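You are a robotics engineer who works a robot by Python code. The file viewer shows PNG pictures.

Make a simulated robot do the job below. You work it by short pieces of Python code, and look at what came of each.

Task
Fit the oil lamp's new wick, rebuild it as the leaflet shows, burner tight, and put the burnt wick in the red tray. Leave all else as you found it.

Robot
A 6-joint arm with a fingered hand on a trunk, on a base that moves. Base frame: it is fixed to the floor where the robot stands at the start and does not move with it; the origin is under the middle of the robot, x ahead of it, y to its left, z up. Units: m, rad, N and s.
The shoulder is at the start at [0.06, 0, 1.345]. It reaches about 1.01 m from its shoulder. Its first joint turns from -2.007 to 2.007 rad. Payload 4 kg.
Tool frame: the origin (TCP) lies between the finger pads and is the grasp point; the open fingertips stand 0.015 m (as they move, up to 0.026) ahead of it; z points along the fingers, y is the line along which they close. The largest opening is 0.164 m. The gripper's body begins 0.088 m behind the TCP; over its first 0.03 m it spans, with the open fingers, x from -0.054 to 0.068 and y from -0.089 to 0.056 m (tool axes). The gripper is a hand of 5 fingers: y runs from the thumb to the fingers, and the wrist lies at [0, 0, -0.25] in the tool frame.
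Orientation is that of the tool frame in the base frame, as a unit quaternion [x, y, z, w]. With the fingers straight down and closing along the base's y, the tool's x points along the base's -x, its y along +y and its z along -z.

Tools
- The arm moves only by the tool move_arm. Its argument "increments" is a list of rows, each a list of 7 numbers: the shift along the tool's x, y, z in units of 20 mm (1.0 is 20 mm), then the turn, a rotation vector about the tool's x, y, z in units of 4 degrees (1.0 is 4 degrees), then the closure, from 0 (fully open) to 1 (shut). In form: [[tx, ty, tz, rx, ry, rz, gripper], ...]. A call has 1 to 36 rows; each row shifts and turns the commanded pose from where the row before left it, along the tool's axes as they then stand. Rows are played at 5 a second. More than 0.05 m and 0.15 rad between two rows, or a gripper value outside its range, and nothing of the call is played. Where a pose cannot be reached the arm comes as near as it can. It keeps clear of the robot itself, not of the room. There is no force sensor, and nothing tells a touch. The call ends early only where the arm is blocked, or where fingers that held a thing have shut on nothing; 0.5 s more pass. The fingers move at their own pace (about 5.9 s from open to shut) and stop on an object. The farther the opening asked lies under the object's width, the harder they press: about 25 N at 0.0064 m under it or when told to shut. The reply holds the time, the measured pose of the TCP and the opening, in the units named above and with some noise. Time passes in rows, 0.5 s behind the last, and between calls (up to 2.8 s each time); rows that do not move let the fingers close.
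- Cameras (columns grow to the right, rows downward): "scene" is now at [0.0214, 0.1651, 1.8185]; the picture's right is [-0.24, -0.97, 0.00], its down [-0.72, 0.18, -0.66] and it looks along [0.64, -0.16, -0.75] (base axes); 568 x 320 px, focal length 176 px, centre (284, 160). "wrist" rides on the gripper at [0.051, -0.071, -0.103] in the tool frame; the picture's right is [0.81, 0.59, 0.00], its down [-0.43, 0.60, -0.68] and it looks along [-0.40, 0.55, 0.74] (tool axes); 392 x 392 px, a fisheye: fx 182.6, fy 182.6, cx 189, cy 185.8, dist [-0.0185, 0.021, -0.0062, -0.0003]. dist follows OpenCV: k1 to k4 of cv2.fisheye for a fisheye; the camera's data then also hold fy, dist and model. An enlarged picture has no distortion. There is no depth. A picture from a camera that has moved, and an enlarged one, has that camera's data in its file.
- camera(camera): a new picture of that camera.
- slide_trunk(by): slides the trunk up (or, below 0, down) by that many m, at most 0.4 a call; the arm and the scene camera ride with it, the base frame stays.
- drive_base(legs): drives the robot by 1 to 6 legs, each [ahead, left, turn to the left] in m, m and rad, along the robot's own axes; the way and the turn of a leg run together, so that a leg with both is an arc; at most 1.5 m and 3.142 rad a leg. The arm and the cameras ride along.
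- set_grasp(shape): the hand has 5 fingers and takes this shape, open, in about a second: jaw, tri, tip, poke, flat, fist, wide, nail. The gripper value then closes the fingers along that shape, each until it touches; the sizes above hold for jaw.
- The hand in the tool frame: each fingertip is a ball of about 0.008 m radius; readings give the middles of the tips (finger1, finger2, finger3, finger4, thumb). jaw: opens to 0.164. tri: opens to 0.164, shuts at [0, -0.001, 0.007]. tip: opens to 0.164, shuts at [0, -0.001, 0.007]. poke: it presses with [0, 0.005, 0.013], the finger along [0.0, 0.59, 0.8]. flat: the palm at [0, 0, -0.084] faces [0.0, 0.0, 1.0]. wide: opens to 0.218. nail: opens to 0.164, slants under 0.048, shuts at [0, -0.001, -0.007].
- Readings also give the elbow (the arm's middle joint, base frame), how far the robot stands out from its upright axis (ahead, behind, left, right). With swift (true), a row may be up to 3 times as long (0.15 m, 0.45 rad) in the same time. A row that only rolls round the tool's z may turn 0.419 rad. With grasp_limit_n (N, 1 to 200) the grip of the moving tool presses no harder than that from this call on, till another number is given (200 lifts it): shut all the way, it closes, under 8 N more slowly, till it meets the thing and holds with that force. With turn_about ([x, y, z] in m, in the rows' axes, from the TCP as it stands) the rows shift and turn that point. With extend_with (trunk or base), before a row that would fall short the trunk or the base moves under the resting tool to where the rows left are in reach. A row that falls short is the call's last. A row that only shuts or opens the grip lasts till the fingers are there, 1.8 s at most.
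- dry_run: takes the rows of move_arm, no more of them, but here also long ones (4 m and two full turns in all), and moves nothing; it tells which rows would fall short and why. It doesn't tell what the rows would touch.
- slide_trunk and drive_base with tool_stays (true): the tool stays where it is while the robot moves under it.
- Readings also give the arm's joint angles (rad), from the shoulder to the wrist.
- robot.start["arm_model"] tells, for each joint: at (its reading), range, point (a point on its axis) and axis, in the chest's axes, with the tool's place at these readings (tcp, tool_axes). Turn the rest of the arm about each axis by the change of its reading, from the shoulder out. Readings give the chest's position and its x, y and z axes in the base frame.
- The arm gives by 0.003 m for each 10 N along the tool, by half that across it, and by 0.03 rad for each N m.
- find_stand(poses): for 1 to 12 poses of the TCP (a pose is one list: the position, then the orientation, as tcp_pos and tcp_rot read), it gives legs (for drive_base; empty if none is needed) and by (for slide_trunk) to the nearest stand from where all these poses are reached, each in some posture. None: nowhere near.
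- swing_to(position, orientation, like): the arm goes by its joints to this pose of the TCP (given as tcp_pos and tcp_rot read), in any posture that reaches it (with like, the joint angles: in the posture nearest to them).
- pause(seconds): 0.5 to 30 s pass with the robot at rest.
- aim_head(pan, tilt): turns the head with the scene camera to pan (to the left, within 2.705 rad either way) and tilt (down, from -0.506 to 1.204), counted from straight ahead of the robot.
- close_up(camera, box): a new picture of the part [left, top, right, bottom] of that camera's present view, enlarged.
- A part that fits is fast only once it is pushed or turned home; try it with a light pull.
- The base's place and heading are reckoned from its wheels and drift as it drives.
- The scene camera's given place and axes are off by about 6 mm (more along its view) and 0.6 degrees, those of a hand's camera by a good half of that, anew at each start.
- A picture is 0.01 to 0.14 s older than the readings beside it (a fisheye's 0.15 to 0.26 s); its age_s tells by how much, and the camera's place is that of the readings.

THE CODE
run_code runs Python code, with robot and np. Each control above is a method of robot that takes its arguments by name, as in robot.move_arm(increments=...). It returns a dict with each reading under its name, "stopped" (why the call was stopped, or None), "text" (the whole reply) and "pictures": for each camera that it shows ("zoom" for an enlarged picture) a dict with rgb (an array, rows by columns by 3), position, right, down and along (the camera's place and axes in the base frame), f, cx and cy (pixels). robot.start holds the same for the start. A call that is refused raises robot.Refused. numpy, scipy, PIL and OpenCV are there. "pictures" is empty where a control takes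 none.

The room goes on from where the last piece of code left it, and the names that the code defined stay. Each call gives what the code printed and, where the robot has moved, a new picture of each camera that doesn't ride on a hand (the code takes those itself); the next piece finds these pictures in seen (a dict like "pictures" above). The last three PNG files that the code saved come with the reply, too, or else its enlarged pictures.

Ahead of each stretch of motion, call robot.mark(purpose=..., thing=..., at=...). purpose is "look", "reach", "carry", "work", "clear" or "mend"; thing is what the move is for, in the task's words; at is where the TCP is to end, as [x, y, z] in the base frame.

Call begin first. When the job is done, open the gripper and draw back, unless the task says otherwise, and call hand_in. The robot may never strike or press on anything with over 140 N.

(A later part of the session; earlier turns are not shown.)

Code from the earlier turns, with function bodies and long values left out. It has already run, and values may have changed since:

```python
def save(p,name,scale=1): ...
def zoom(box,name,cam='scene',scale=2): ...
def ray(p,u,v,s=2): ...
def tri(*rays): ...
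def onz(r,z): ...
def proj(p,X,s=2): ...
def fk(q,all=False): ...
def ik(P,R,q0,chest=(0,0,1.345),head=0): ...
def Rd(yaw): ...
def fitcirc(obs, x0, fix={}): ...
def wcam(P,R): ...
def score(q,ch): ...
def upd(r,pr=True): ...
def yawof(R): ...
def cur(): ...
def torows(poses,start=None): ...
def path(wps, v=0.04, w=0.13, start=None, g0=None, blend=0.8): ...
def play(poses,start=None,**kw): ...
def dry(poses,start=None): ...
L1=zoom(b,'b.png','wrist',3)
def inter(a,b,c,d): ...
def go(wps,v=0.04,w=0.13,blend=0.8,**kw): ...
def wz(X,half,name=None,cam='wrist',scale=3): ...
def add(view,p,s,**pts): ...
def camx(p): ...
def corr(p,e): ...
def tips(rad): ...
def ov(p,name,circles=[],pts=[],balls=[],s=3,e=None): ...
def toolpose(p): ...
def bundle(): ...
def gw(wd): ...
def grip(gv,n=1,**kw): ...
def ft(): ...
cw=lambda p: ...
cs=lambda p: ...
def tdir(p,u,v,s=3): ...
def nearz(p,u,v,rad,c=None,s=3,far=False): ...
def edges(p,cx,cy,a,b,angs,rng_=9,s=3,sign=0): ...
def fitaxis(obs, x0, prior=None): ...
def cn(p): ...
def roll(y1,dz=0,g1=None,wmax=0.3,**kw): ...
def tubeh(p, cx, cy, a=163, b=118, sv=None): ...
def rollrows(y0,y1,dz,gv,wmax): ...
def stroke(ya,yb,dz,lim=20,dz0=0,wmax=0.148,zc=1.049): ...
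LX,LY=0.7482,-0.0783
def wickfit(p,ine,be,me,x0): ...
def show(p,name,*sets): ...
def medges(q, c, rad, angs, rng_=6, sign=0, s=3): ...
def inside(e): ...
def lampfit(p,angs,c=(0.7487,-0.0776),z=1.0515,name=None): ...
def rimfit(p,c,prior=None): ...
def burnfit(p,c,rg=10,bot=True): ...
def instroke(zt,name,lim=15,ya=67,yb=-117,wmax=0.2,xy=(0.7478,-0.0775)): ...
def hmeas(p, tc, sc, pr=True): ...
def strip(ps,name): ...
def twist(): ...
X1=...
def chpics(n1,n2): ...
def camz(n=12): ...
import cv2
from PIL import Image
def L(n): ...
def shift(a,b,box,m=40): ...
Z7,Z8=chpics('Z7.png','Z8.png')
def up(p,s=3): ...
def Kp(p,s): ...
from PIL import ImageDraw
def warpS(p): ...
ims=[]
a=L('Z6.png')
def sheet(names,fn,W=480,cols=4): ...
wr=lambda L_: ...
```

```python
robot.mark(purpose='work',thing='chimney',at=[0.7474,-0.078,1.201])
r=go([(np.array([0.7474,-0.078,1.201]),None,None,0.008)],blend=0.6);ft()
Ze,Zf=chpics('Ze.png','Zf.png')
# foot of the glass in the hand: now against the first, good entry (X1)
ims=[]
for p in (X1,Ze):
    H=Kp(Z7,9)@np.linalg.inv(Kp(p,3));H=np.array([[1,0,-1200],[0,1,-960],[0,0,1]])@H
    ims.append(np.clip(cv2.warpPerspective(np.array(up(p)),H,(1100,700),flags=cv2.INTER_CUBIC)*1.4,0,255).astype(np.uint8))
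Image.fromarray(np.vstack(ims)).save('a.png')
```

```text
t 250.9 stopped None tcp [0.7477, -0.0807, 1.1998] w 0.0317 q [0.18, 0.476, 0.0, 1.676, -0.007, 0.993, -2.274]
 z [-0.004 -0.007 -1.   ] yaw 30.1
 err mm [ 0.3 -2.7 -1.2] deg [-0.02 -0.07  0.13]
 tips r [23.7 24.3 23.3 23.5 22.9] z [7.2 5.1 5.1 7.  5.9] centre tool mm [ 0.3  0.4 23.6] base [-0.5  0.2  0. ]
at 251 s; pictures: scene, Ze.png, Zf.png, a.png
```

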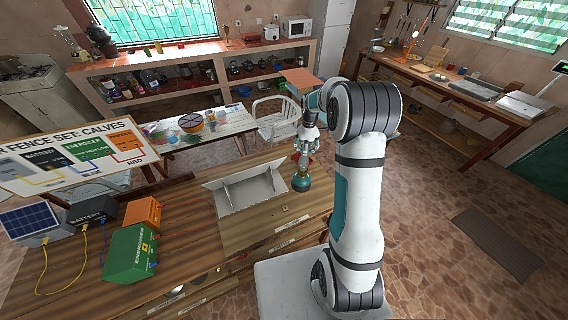

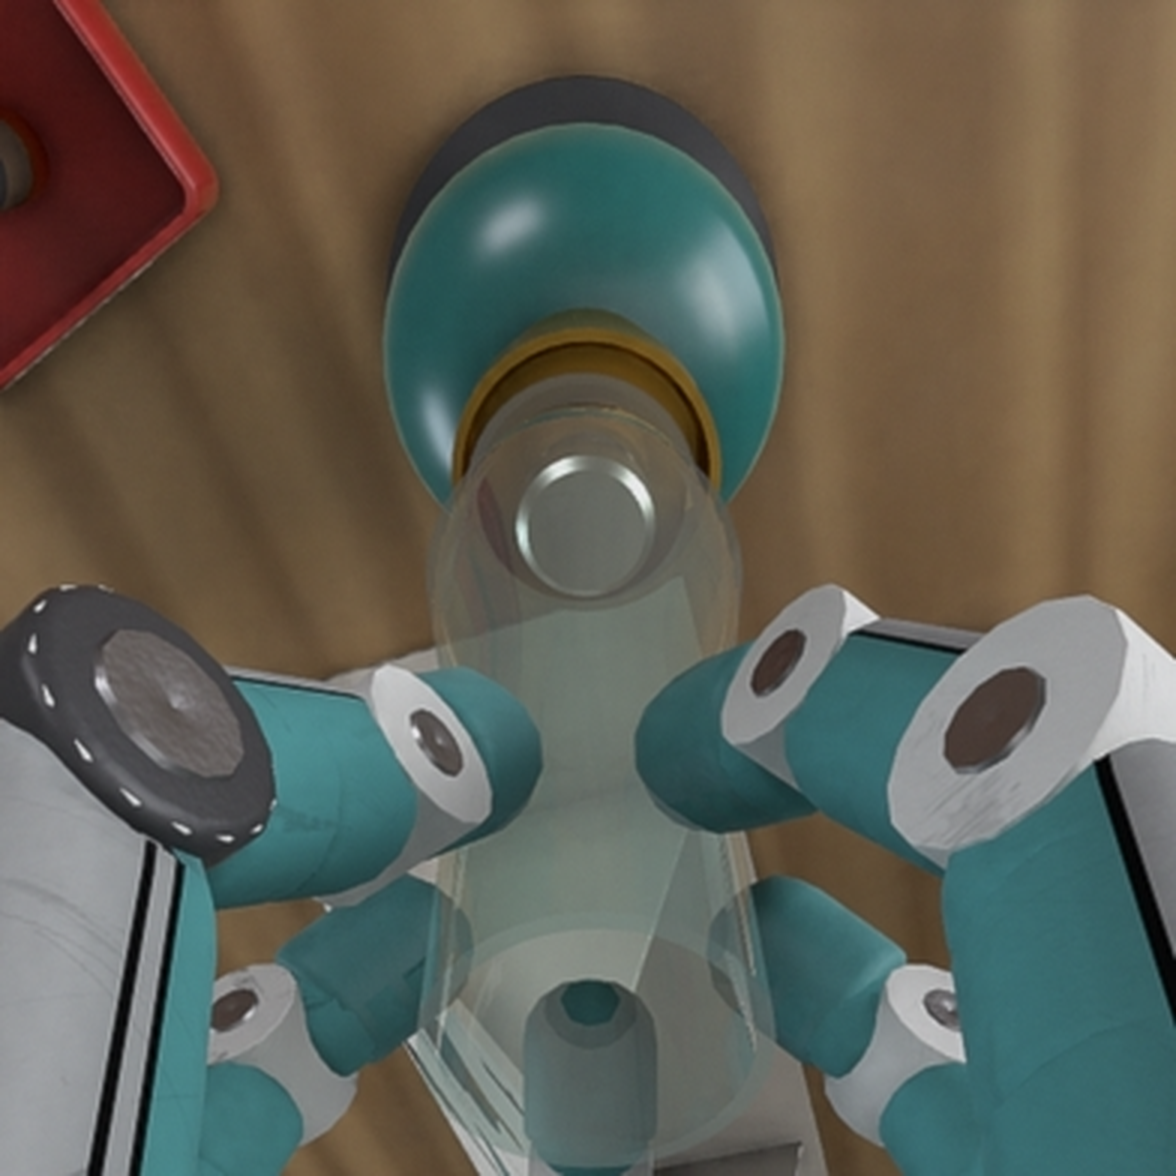

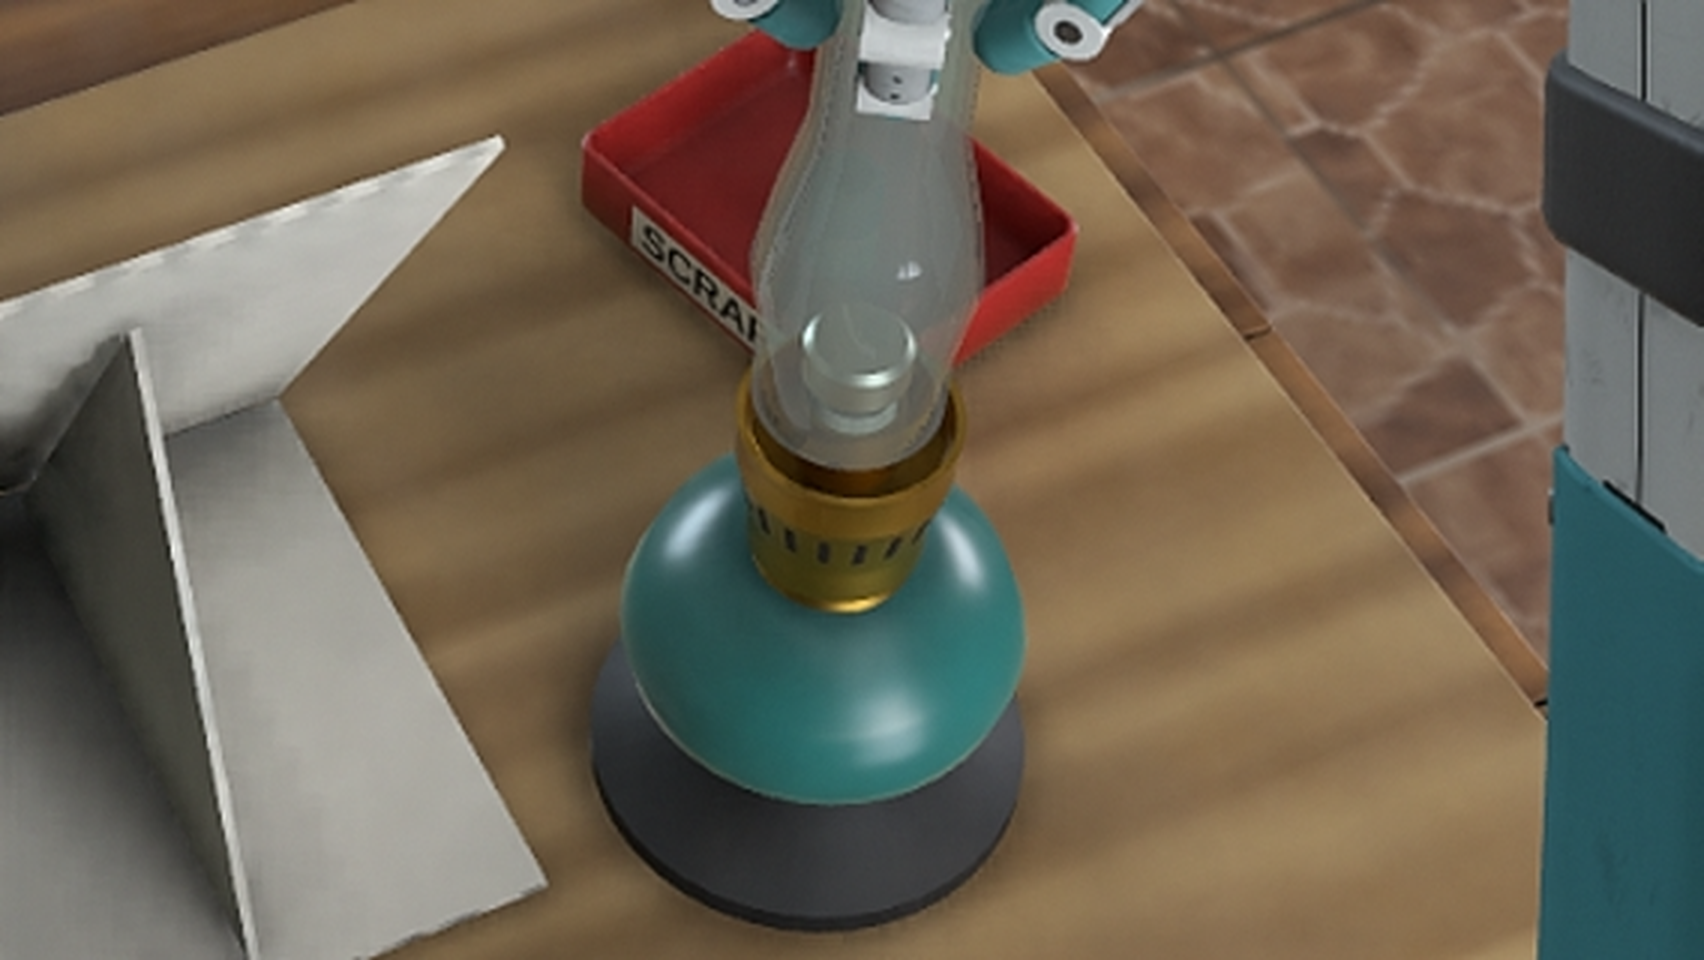

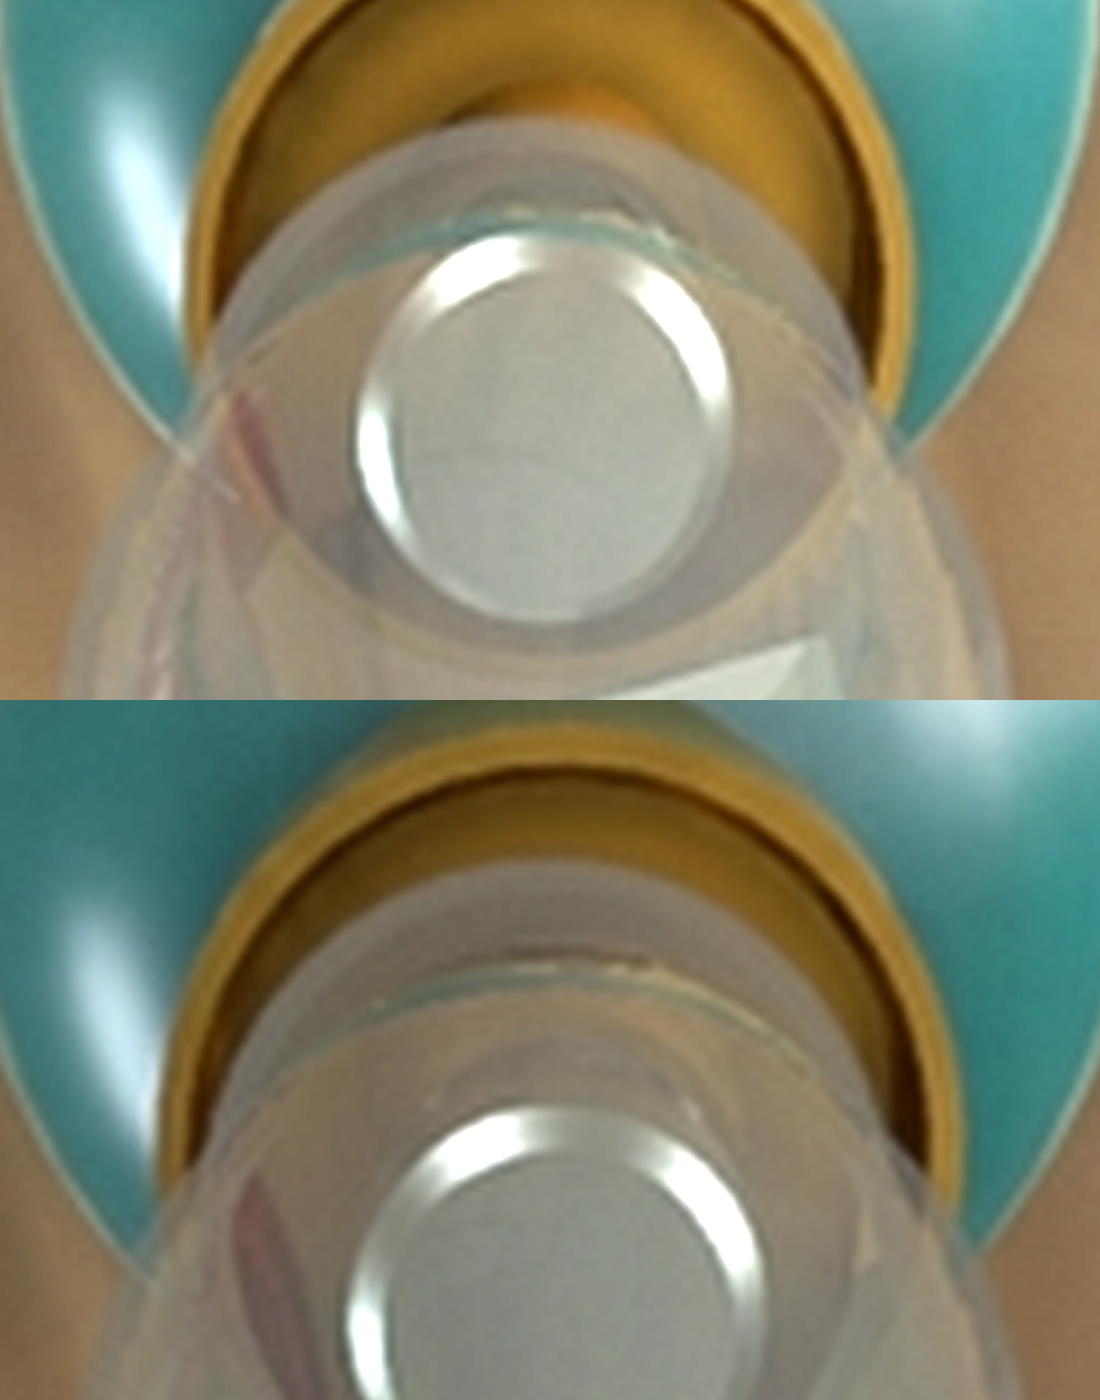

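```python
Zg=wz([0.7482,-0.0783,1.042],24,'Zg.png','wrist',3)
Zh=wz([0.7482,-0.0783,1.045],9,'Zh.png','scene',3)
print(Zg['f'],Zh['f'])
for p,q in ((Zg,cw(Zg)),(Zh,cs(Zh))):
    t=np.radians(np.arange(0,360,5))
    for z,rad in ((1.042,0.030),(1.049,0.0252)):
        u=proj(q,np.c_[LX+rad*np.cos(t),LY+rad*np.sin(t),0*t+z],3);print(((u.max(0)+u.min(0))/2).round(),((u.max(0)-u.min(0))/2).round())
```

```text
1213.5 2820.3
[617. 539.] [445. 467.]
[619. 585.] [381. 398.]
[792. 588.] [257. 200.]
[797. 549.] [217. 168.]
at 251 s; pictures: Zg.png, Zh.png
```

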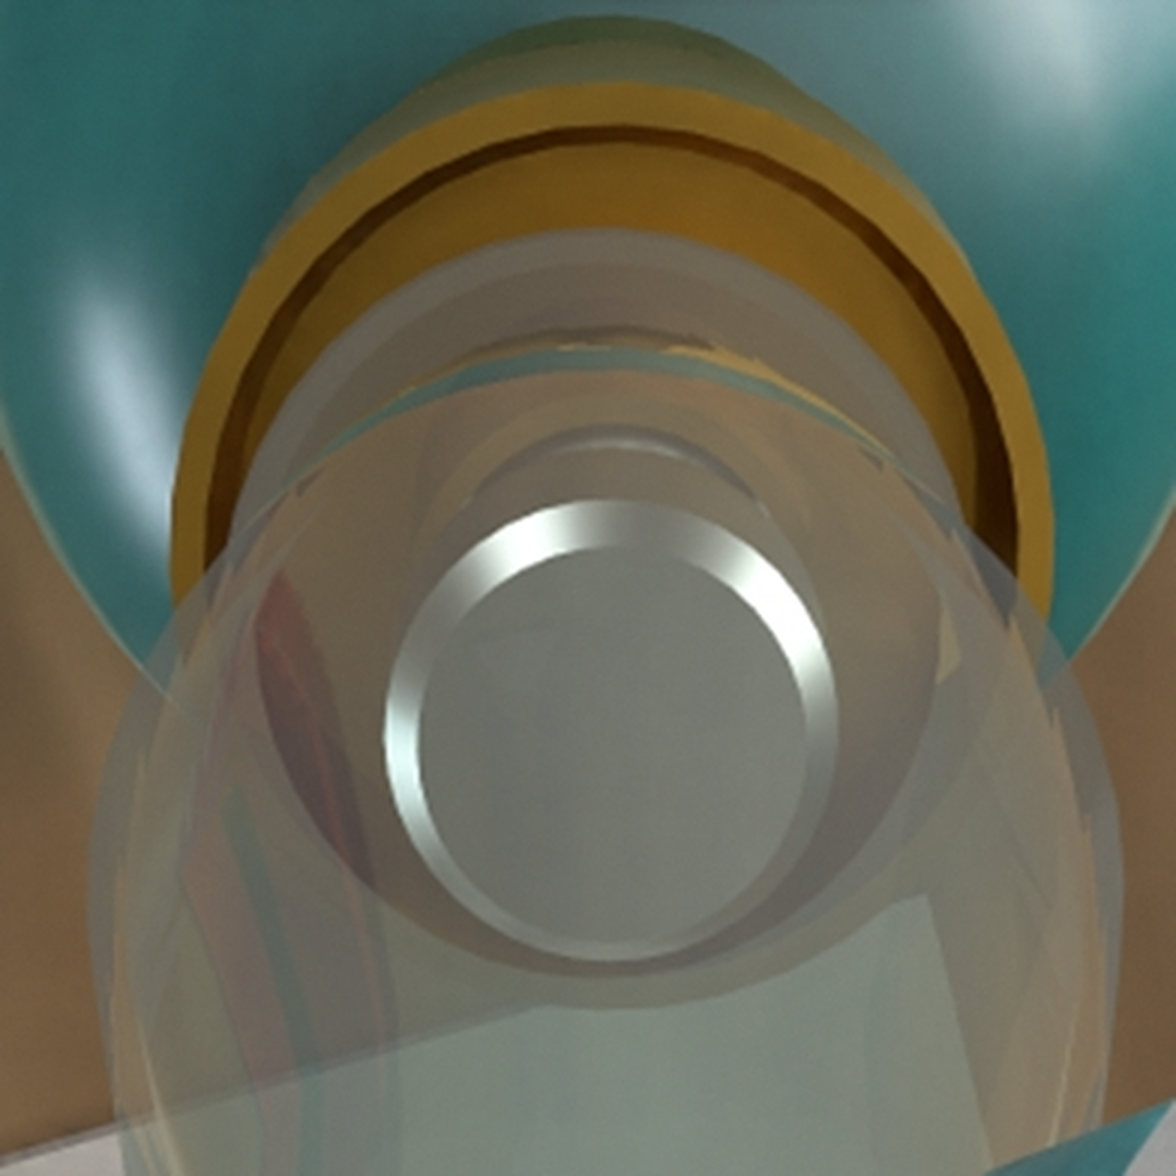

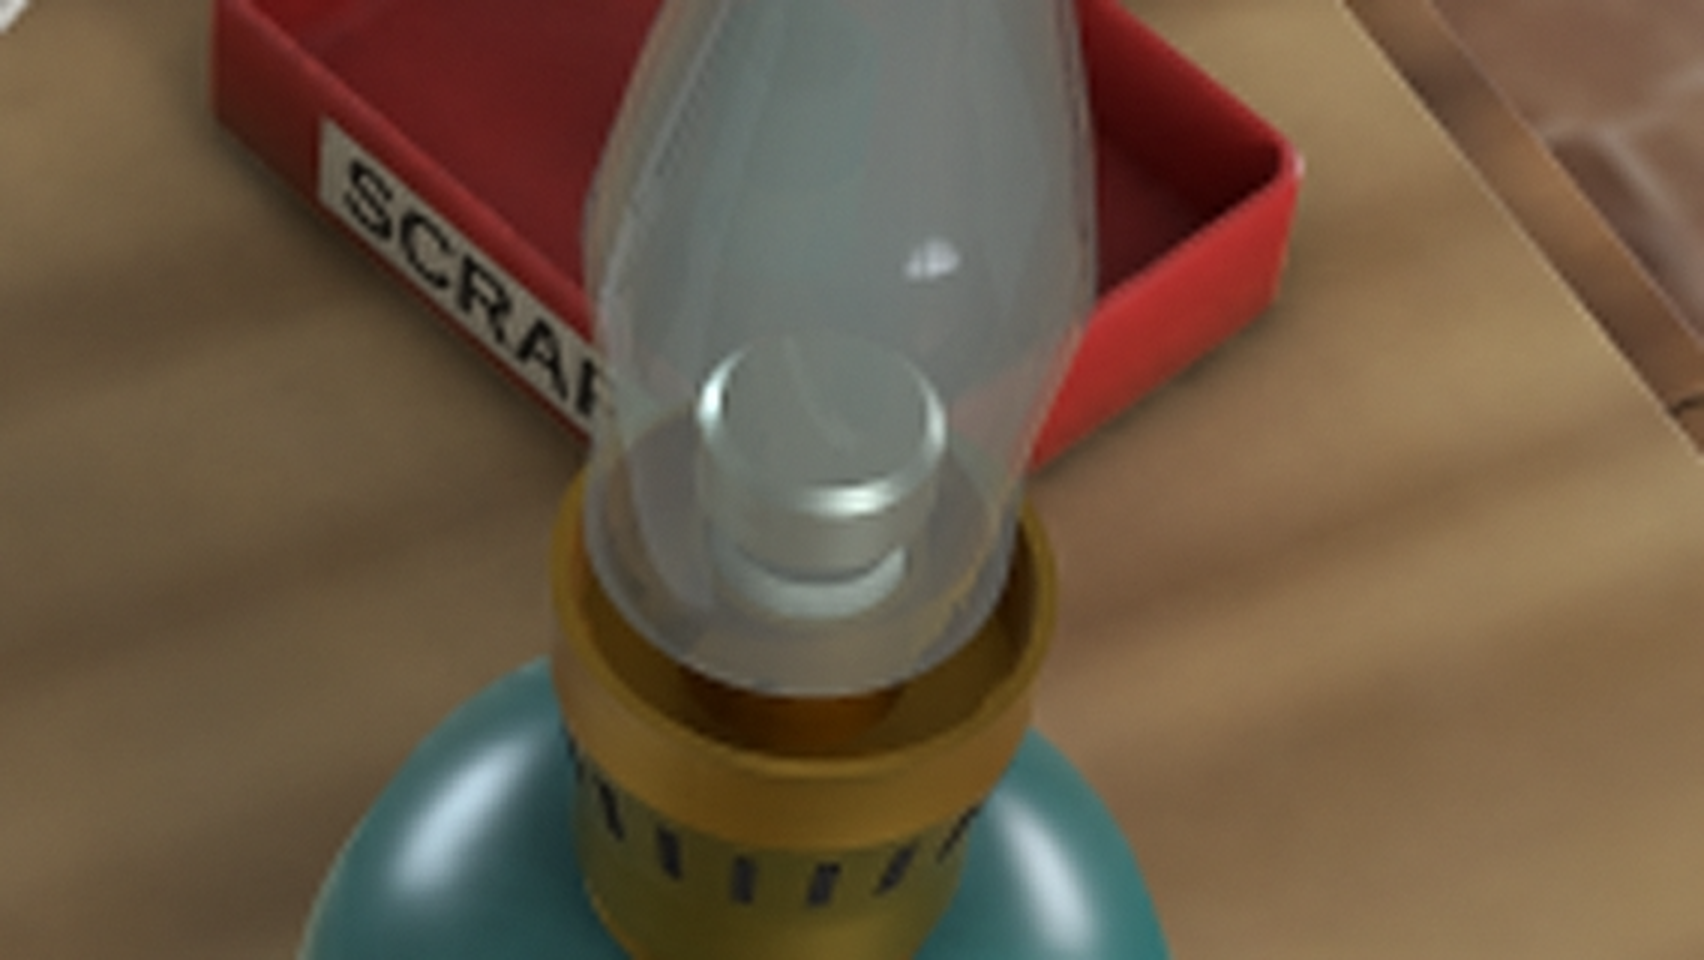

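```python
gw_=edges(Zg,612,544,441,463,list(range(175,215,6))+list(range(240,301,10))+list(range(328,366,6)),rng_=10)
fw=edges(Zg,598,622,380,395,range(200,341,8),rng_=12)
gi=edges(Zg,612,548,406,423,range(180,361,10),rng_=10)
gs=edges(Zh,804,580,253,196,[165,175,185,195,205,340,350,0,10],rng_=9)
fs=edges(Zh,799,528,215,167,range(20,175,10),rng_=9)
for p,L_,n in ((Zg,(gw_,fw,gi),'a.png'),(Zh,(gs,fs),'b.png')):
    im=up(p);d=ImageDraw.Draw(im)
    for P_ in L_:
        for u,v in P_: d.ellipse((u-2,v-2,u+2,v+2),fill=(0,255,0))
    im.save(n)
G,e=fitcirc([(cw(Zg),3,gw_)],[LX,LY,1.042,0.03],{2:1.042});print('gallery wrist',G,e)
Gi,e=fitcirc([(cw(Zg),3,gi)],[LX,LY,1.042,0.027],{2:1.042});print('gallery inner wrist',Gi,e)
Gs,e=fitcirc([(cs(Zh),3,np.vstack([gs,[[820,777]]]))],[LX,LY,1.042,0.03],{2:1.042,3:G[3]});print('gallery scene',Gs,e)
for z in (1.047,1.049,1.051):
    F,e=fitcirc([(cw(Zg),3,fw)],[LX,LY,z,0.025],{2:z,3:0.025});Fs,e2=fitcirc([(cs(Zh),3,fs)],[LX,LY,z,0.025],{2:z,3:0.025})
    print(z,'wrist d',(F-G)[:2]*1000,e,'scene d',(Fs-Gs)[:2]*1000,e2)
print(fitcirc([(cw(Zg),3,fw)],[LX,LY,1.049,0.025],{2:1.049}))
```

```text
gallery wrist [ 0.7487 -0.078   1.042   0.0298] 0.0001
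gallery inner wrist [ 0.7487 -0.078   1.042   0.0275] 0.0001
gallery scene [ 0.7485 -0.08    1.042   0.0298] 0.0015
1.047 wrist d [1.2 2. ] 0.0002 scene d [3.7 0.2] 0.0003
1.049 wrist d [1.1 1.5] 0.0001 scene d [2.3 0.8] 0.0003
1.051 wrist d [1.1 1.1] 0.0001 scene d [0.9 1.4] 0.0003
(array([ 0.7499, -0.0763,  1.049 ,  0.0251]), 0.0)
at 251 s; pictures: a.png, b.png
```

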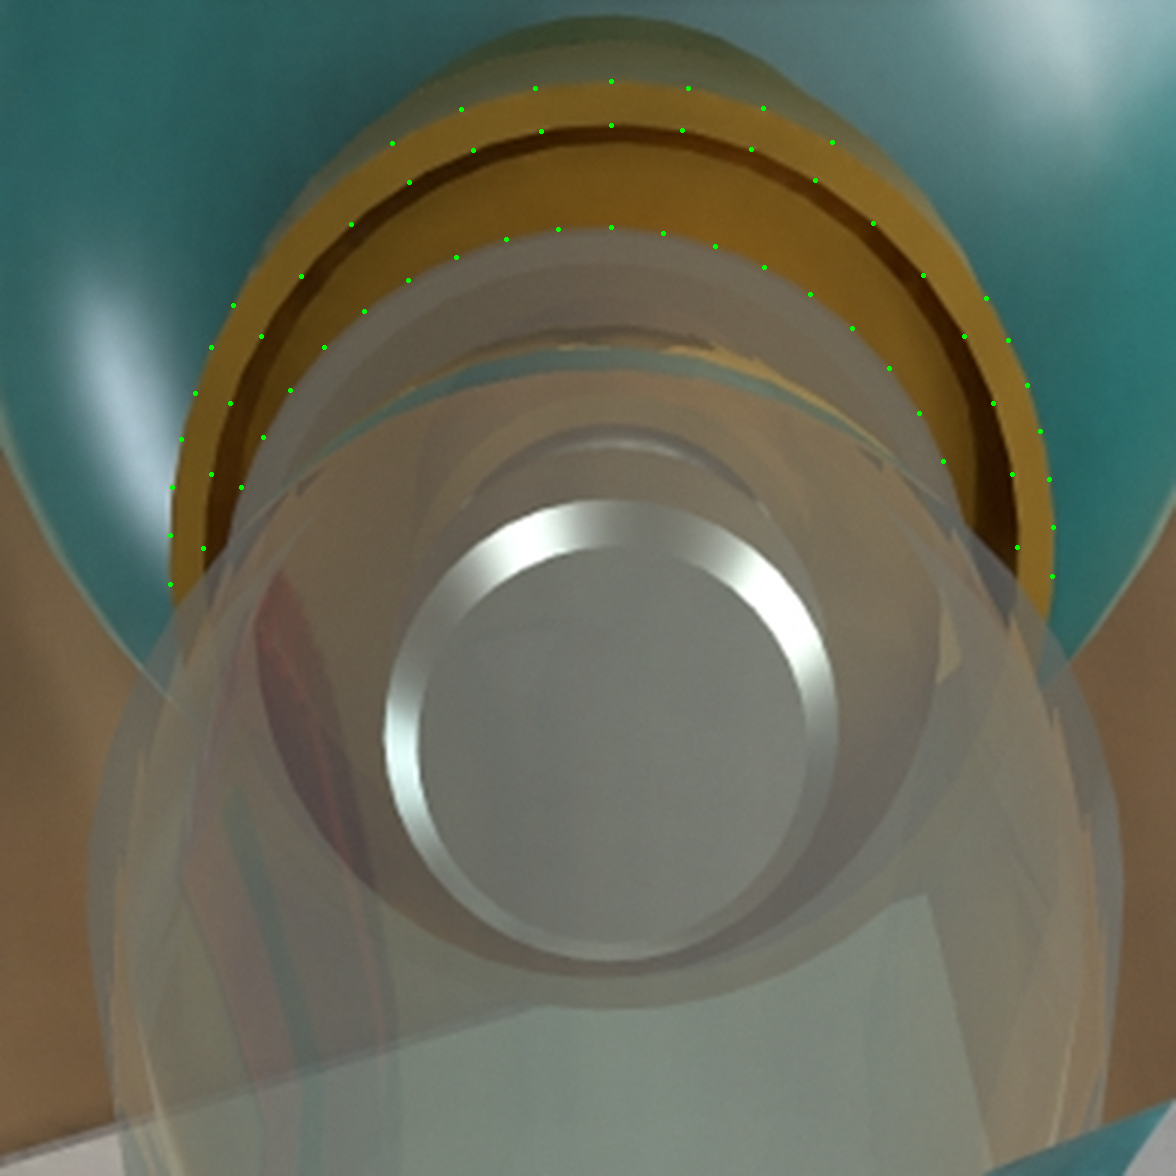

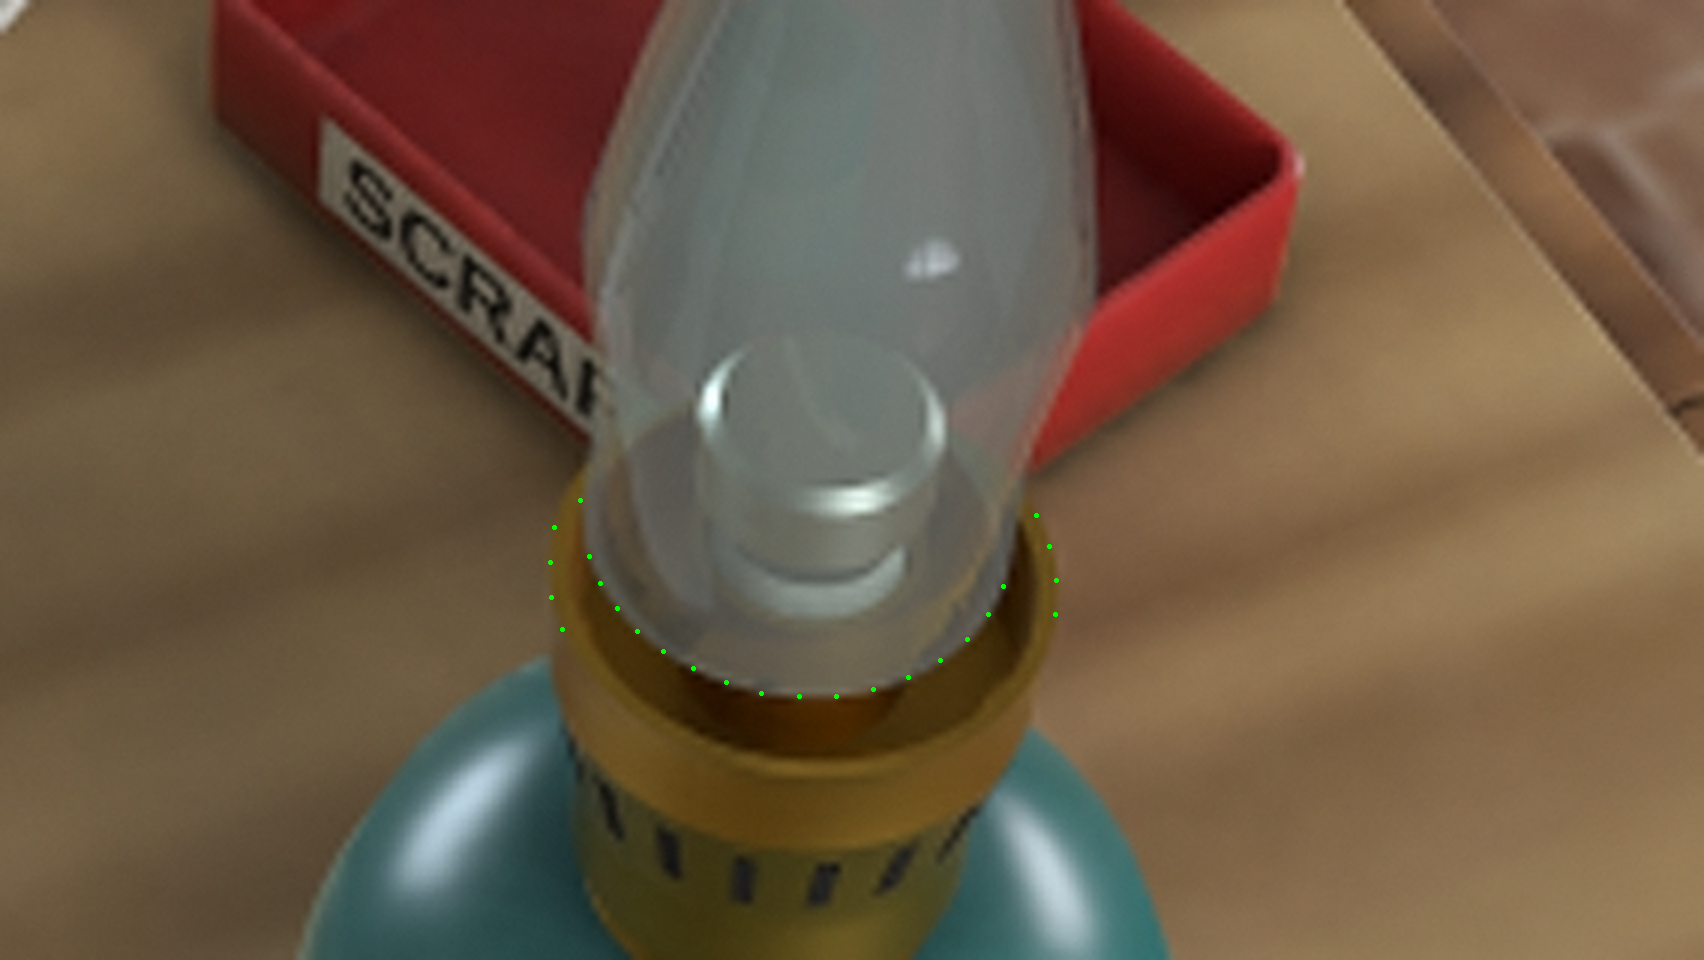

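```python
robot.mark(purpose='work',thing='chimney',at=[0.7476,-0.0798,1.169])
r=go([(np.array([0.7474,-0.0798,1.197]),None,None,0.004),(np.array([0.7474,-0.0798,1.184]),None,None,0.005)],blend=0.5)
if cur()[0][2]<1.1865:
    r=go([(np.array([0.7478,-0.0798,1.169]),None,None,0.003)],blend=0.5)
ft()
Zi,Zj=chpics('Zi.png','Zj.png')
a=L('Z7.png')
for n in ('Z3.png','Zi.png'):
    b=L(n);print(n,'spreader',shift(a,b,(495,470,660,630)),'gallery',shift(a,b,(480,330,680,400)),'foot',shift(a,b,(470,60,690,170)),'tray',shift(a,b,(100,120,220,280)))
a=L('Zb.png')
for n in ('Z4.png','Zj.png'):
    b=L(n);print(n,'f4',shift(a,b,(705,30,790,95)),'thumb',shift(a,b,(1020,65,1105,135)),'mid',shift(a,b,(850,80,945,190)),'gallery',shift(a,b,(740,500,950,620)),'foot',shift(a,b,(580,780,1030,940)),'leaflet',shift(a,b,(400,110,530,260)))
```

```text
t 252.6 stopped None tcp [0.7485, -0.0819, 1.183] w 0.0315 q [0.183, 0.501, 0.0, 1.686, -0.007, 0.958, -2.276]
 z [-0.007 -0.006 -1.   ] yaw 30.1
 err mm [ 1.1 -2.1 -1. ] deg [0.06 0.07 0.13]
t 254.6 stopped None tcp [0.749, -0.0803, 1.1775] w 0.0319 q [0.182, 0.513, 0.0, 1.686, -0.009, 0.941, -2.272]
 z [ 0.    -0.008 -1.   ] yaw 30.3
 err mm [ 1.2 -0.5  8.5] deg [-0.07 -0.32  0.27]
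 tips r [23.5 24.3 23.7 23.5 22.9] z [5.4 5.1 6.  7.  5.9] centre tool mm [ 0.2  0.6 23.6] base [-0.4  0.4 -0. ]
Z3.png spreader [5.06 3.49 0.99] gallery [5.24 2.48 0.97] foot [5.73 1.17 1.  ] tray [4.59 1.31 0.99]
Zi.png spreader [10.78  9.56  0.99] gallery [10.86  8.7   0.98] foot [11.29  7.54  0.99] tray [10.78  6.44  0.99]
Z4.png f4 [ 2.13 -1.38  0.98] thumb [0.05 0.88 0.99] mid [ 1.4  -1.29  0.95] gallery [-0.85 -1.43  0.98] foot [-0.72 -1.61  0.99] leaflet [ 0.06 -1.81  0.99]
Zj.png f4 [ 1.62 -3.43  0.98] thumb [ 0.38 -3.39  0.98] mid [ 1.86 -3.11  0.98] gallery [-0.21 -2.83  0.99] foot [-0.43 -2.94  1.  ] leaflet [ 0.35 -2.79  0.99]
at 255 s; pictures: scene, Zi.png, Zj.png
```

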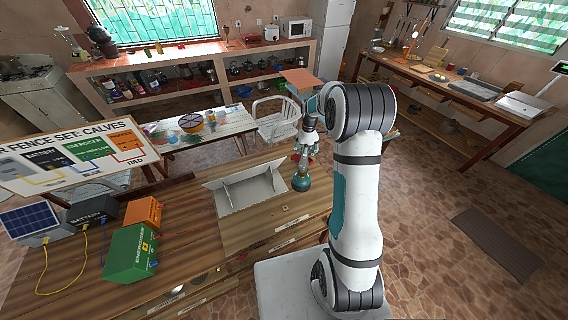

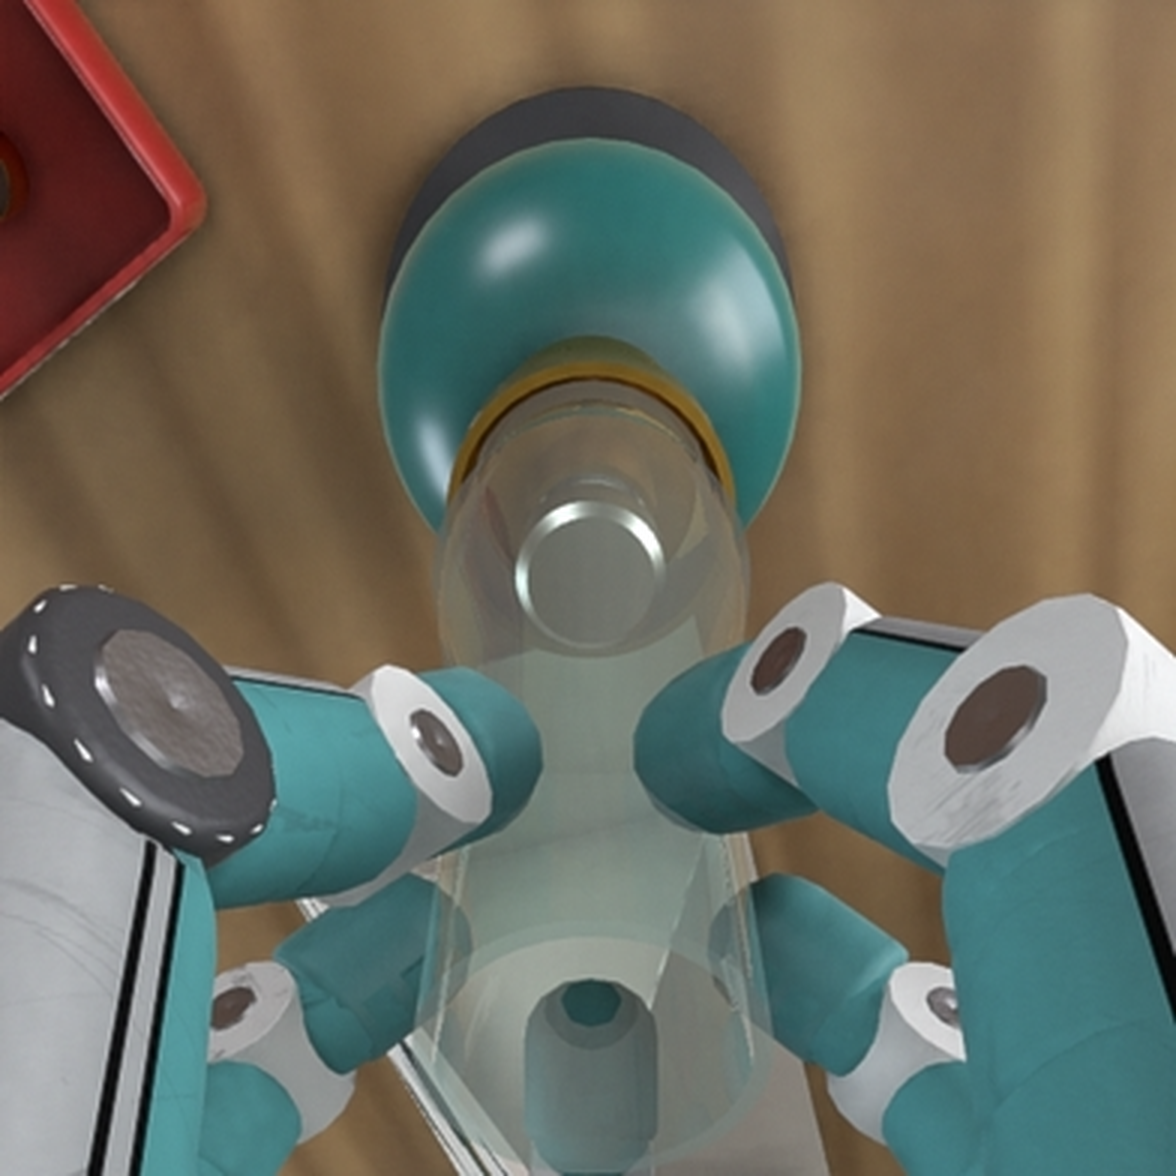

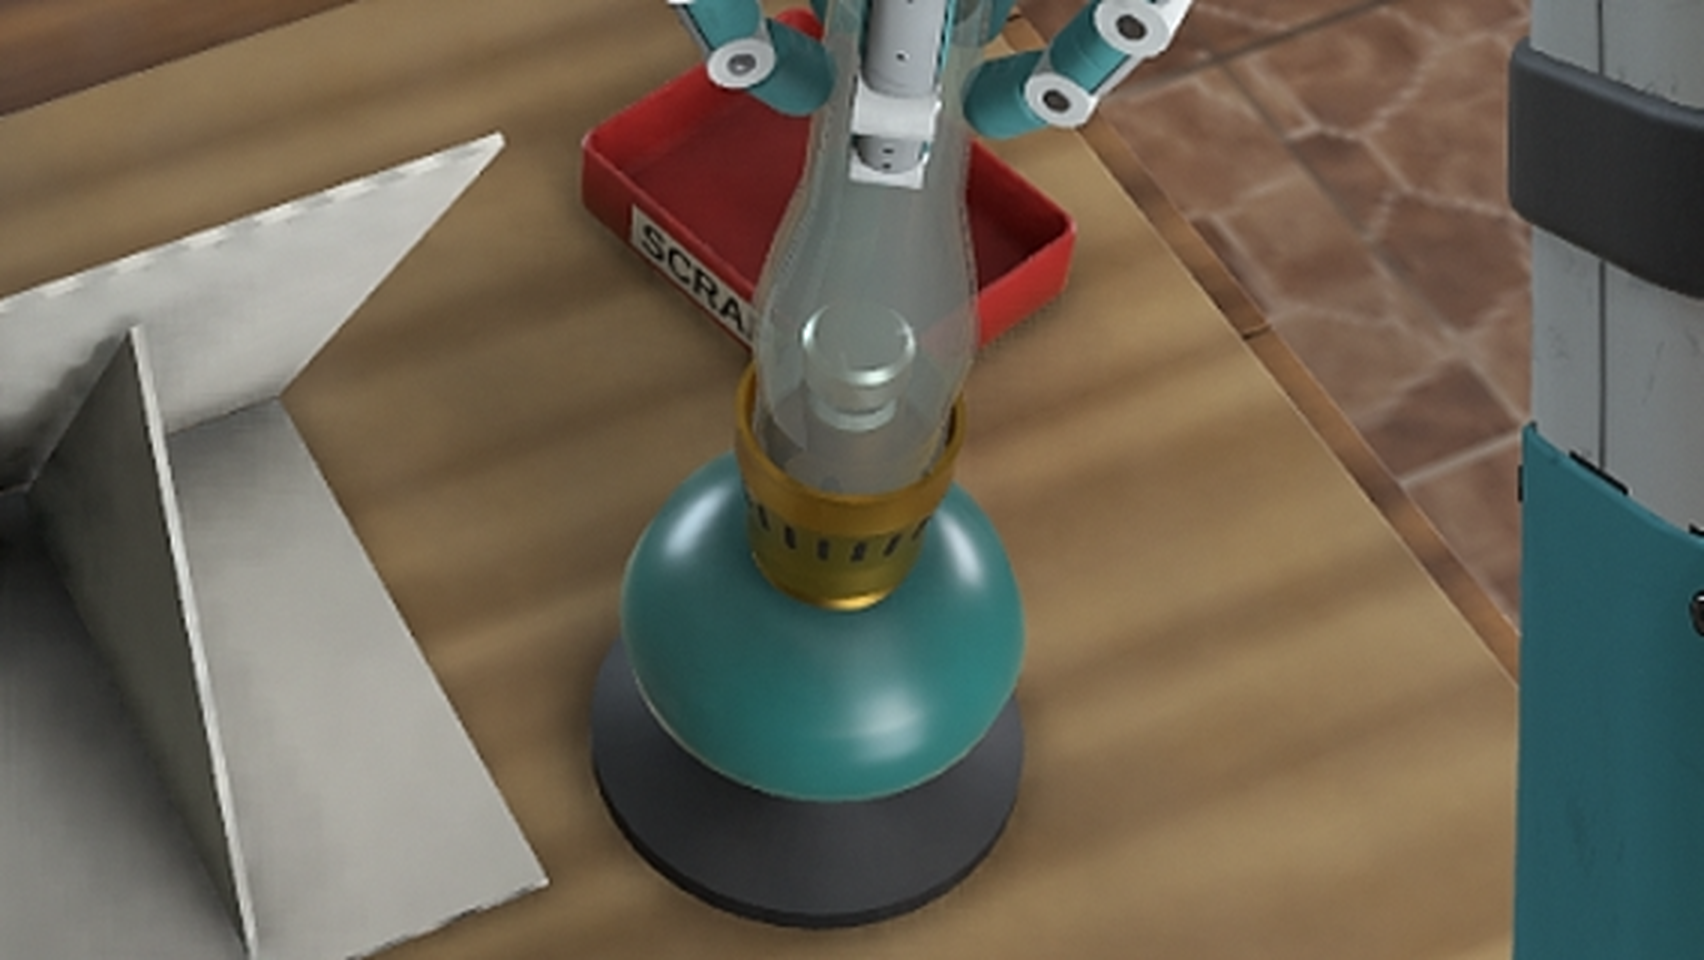

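```python
robot.mark(purpose='work',thing='chimney',at=[0.7474,-0.0795,1.1818])
r=go([(np.array([0.7474,-0.0795,1.178]),None,None,0.003),(np.array([0.7474,-0.0795,1.1818]),None,None,0.0015)],blend=0.5)
ft()
Zk,Zl=chpics('Zk.png','Zl.png')
a=L('Z7.png')
for n in ('Zc.png','Zi.png','Zk.png'):
    b=L(n);print(n,'spreader',shift(a,b,(495,470,660,630)),'gallery',shift(a,b,(480,330,680,400)),'foot',shift(a,b,(470,60,690,170)),'tray',shift(a,b,(100,120,220,280)))
a=L('Zb.png')
for n in ('Zd.png','Zj.png','Zl.png'):
    b=L(n);print(n,'f4',shift(a,b,(705,30,790,95)),'thumb',shift(a,b,(1020,65,1105,135)),'mid',shift(a,b,(850,80,945,190)),'gallery',shift(a,b,(740,500,950,620)),'foot',shift(a,b,(580,780,1030,940)),'leaflet',shift(a,b,(400,110,530,260)),'tray',shift(a,b,(570,130,720,300)),'floor',shift(a,b,(1250,50,1480,300)))
```

```text
t 256.4 stopped None tcp [0.7469, -0.0811, 1.1818] w 0.0312 q [0.183, 0.501, 0.0, 1.693, -0.007, 0.949, -2.276]
 z [-0.004 -0.007 -1.   ] yaw 30.3
 err mm [-0.5 -1.6  0. ] deg [-0.02 -0.07  0.27]
 tips r [23.8 24.3 23.1 23.6 22.9] z [6.6 5.1 5.6 6.3 5.9] centre tool mm [ 0.4  0.3 23.6] base [-0.5  0.1  0. ]
Zc.png spreader [ 5.   -5.34  0.99] gallery [ 4.33 -4.6   0.96] foot [ 3.24 -2.72  0.99] tray [ 3.6  -2.52  0.99]
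Zi.png spreader [10.78  9.56  0.99] gallery [10.86  8.7   0.98] foot [11.29  7.54  0.99] tray [10.78  6.44  0.99]
Zk.png spreader [-1.14  9.2   0.99] gallery [-1.24  9.85  0.98] foot [-1.04  9.86  0.99] tray [2.06 7.85 0.99]
Zd.png f4 [-2.63 -9.87  0.98] thumb [-2.2  -9.92  0.98] mid [ -2.49 -10.01   0.98] gallery [-0.07  0.01  1.  ] foot [-0.06 -0.01  1.  ] leaflet [-0.1  -0.01  1.  ] tray [-0.1   0.09  1.  ] floor [-0.05  0.01  1.  ]
Zj.png f4 [ 1.62 -3.43  0.98] thumb [ 0.38 -3.39  0.98] mid [ 1.86 -3.11  0.98] gallery [-0.21 -2.83  0.99] foot [-0.43 -2.94  1.  ] leaflet [ 0.35 -2.79  0.99] tray [ 0.17 -0.46  0.99] floor [-0.88  3.44  0.99]
Zl.png f4 [ 9.58 -6.53  0.98] thumb [10.19 -6.37  0.98] mid [10.54 -6.31  0.97] gallery [-0.05 -0.1   1.  ] foot [ 0.04 -0.1   1.  ] leaflet [-0.09 -0.08  1.  ] tray [ 0.   -0.05  1.  ] floor [-0.05  0.03  1.  ]
at 256 s; pictures: scene, Zk.png, Zl.png
```

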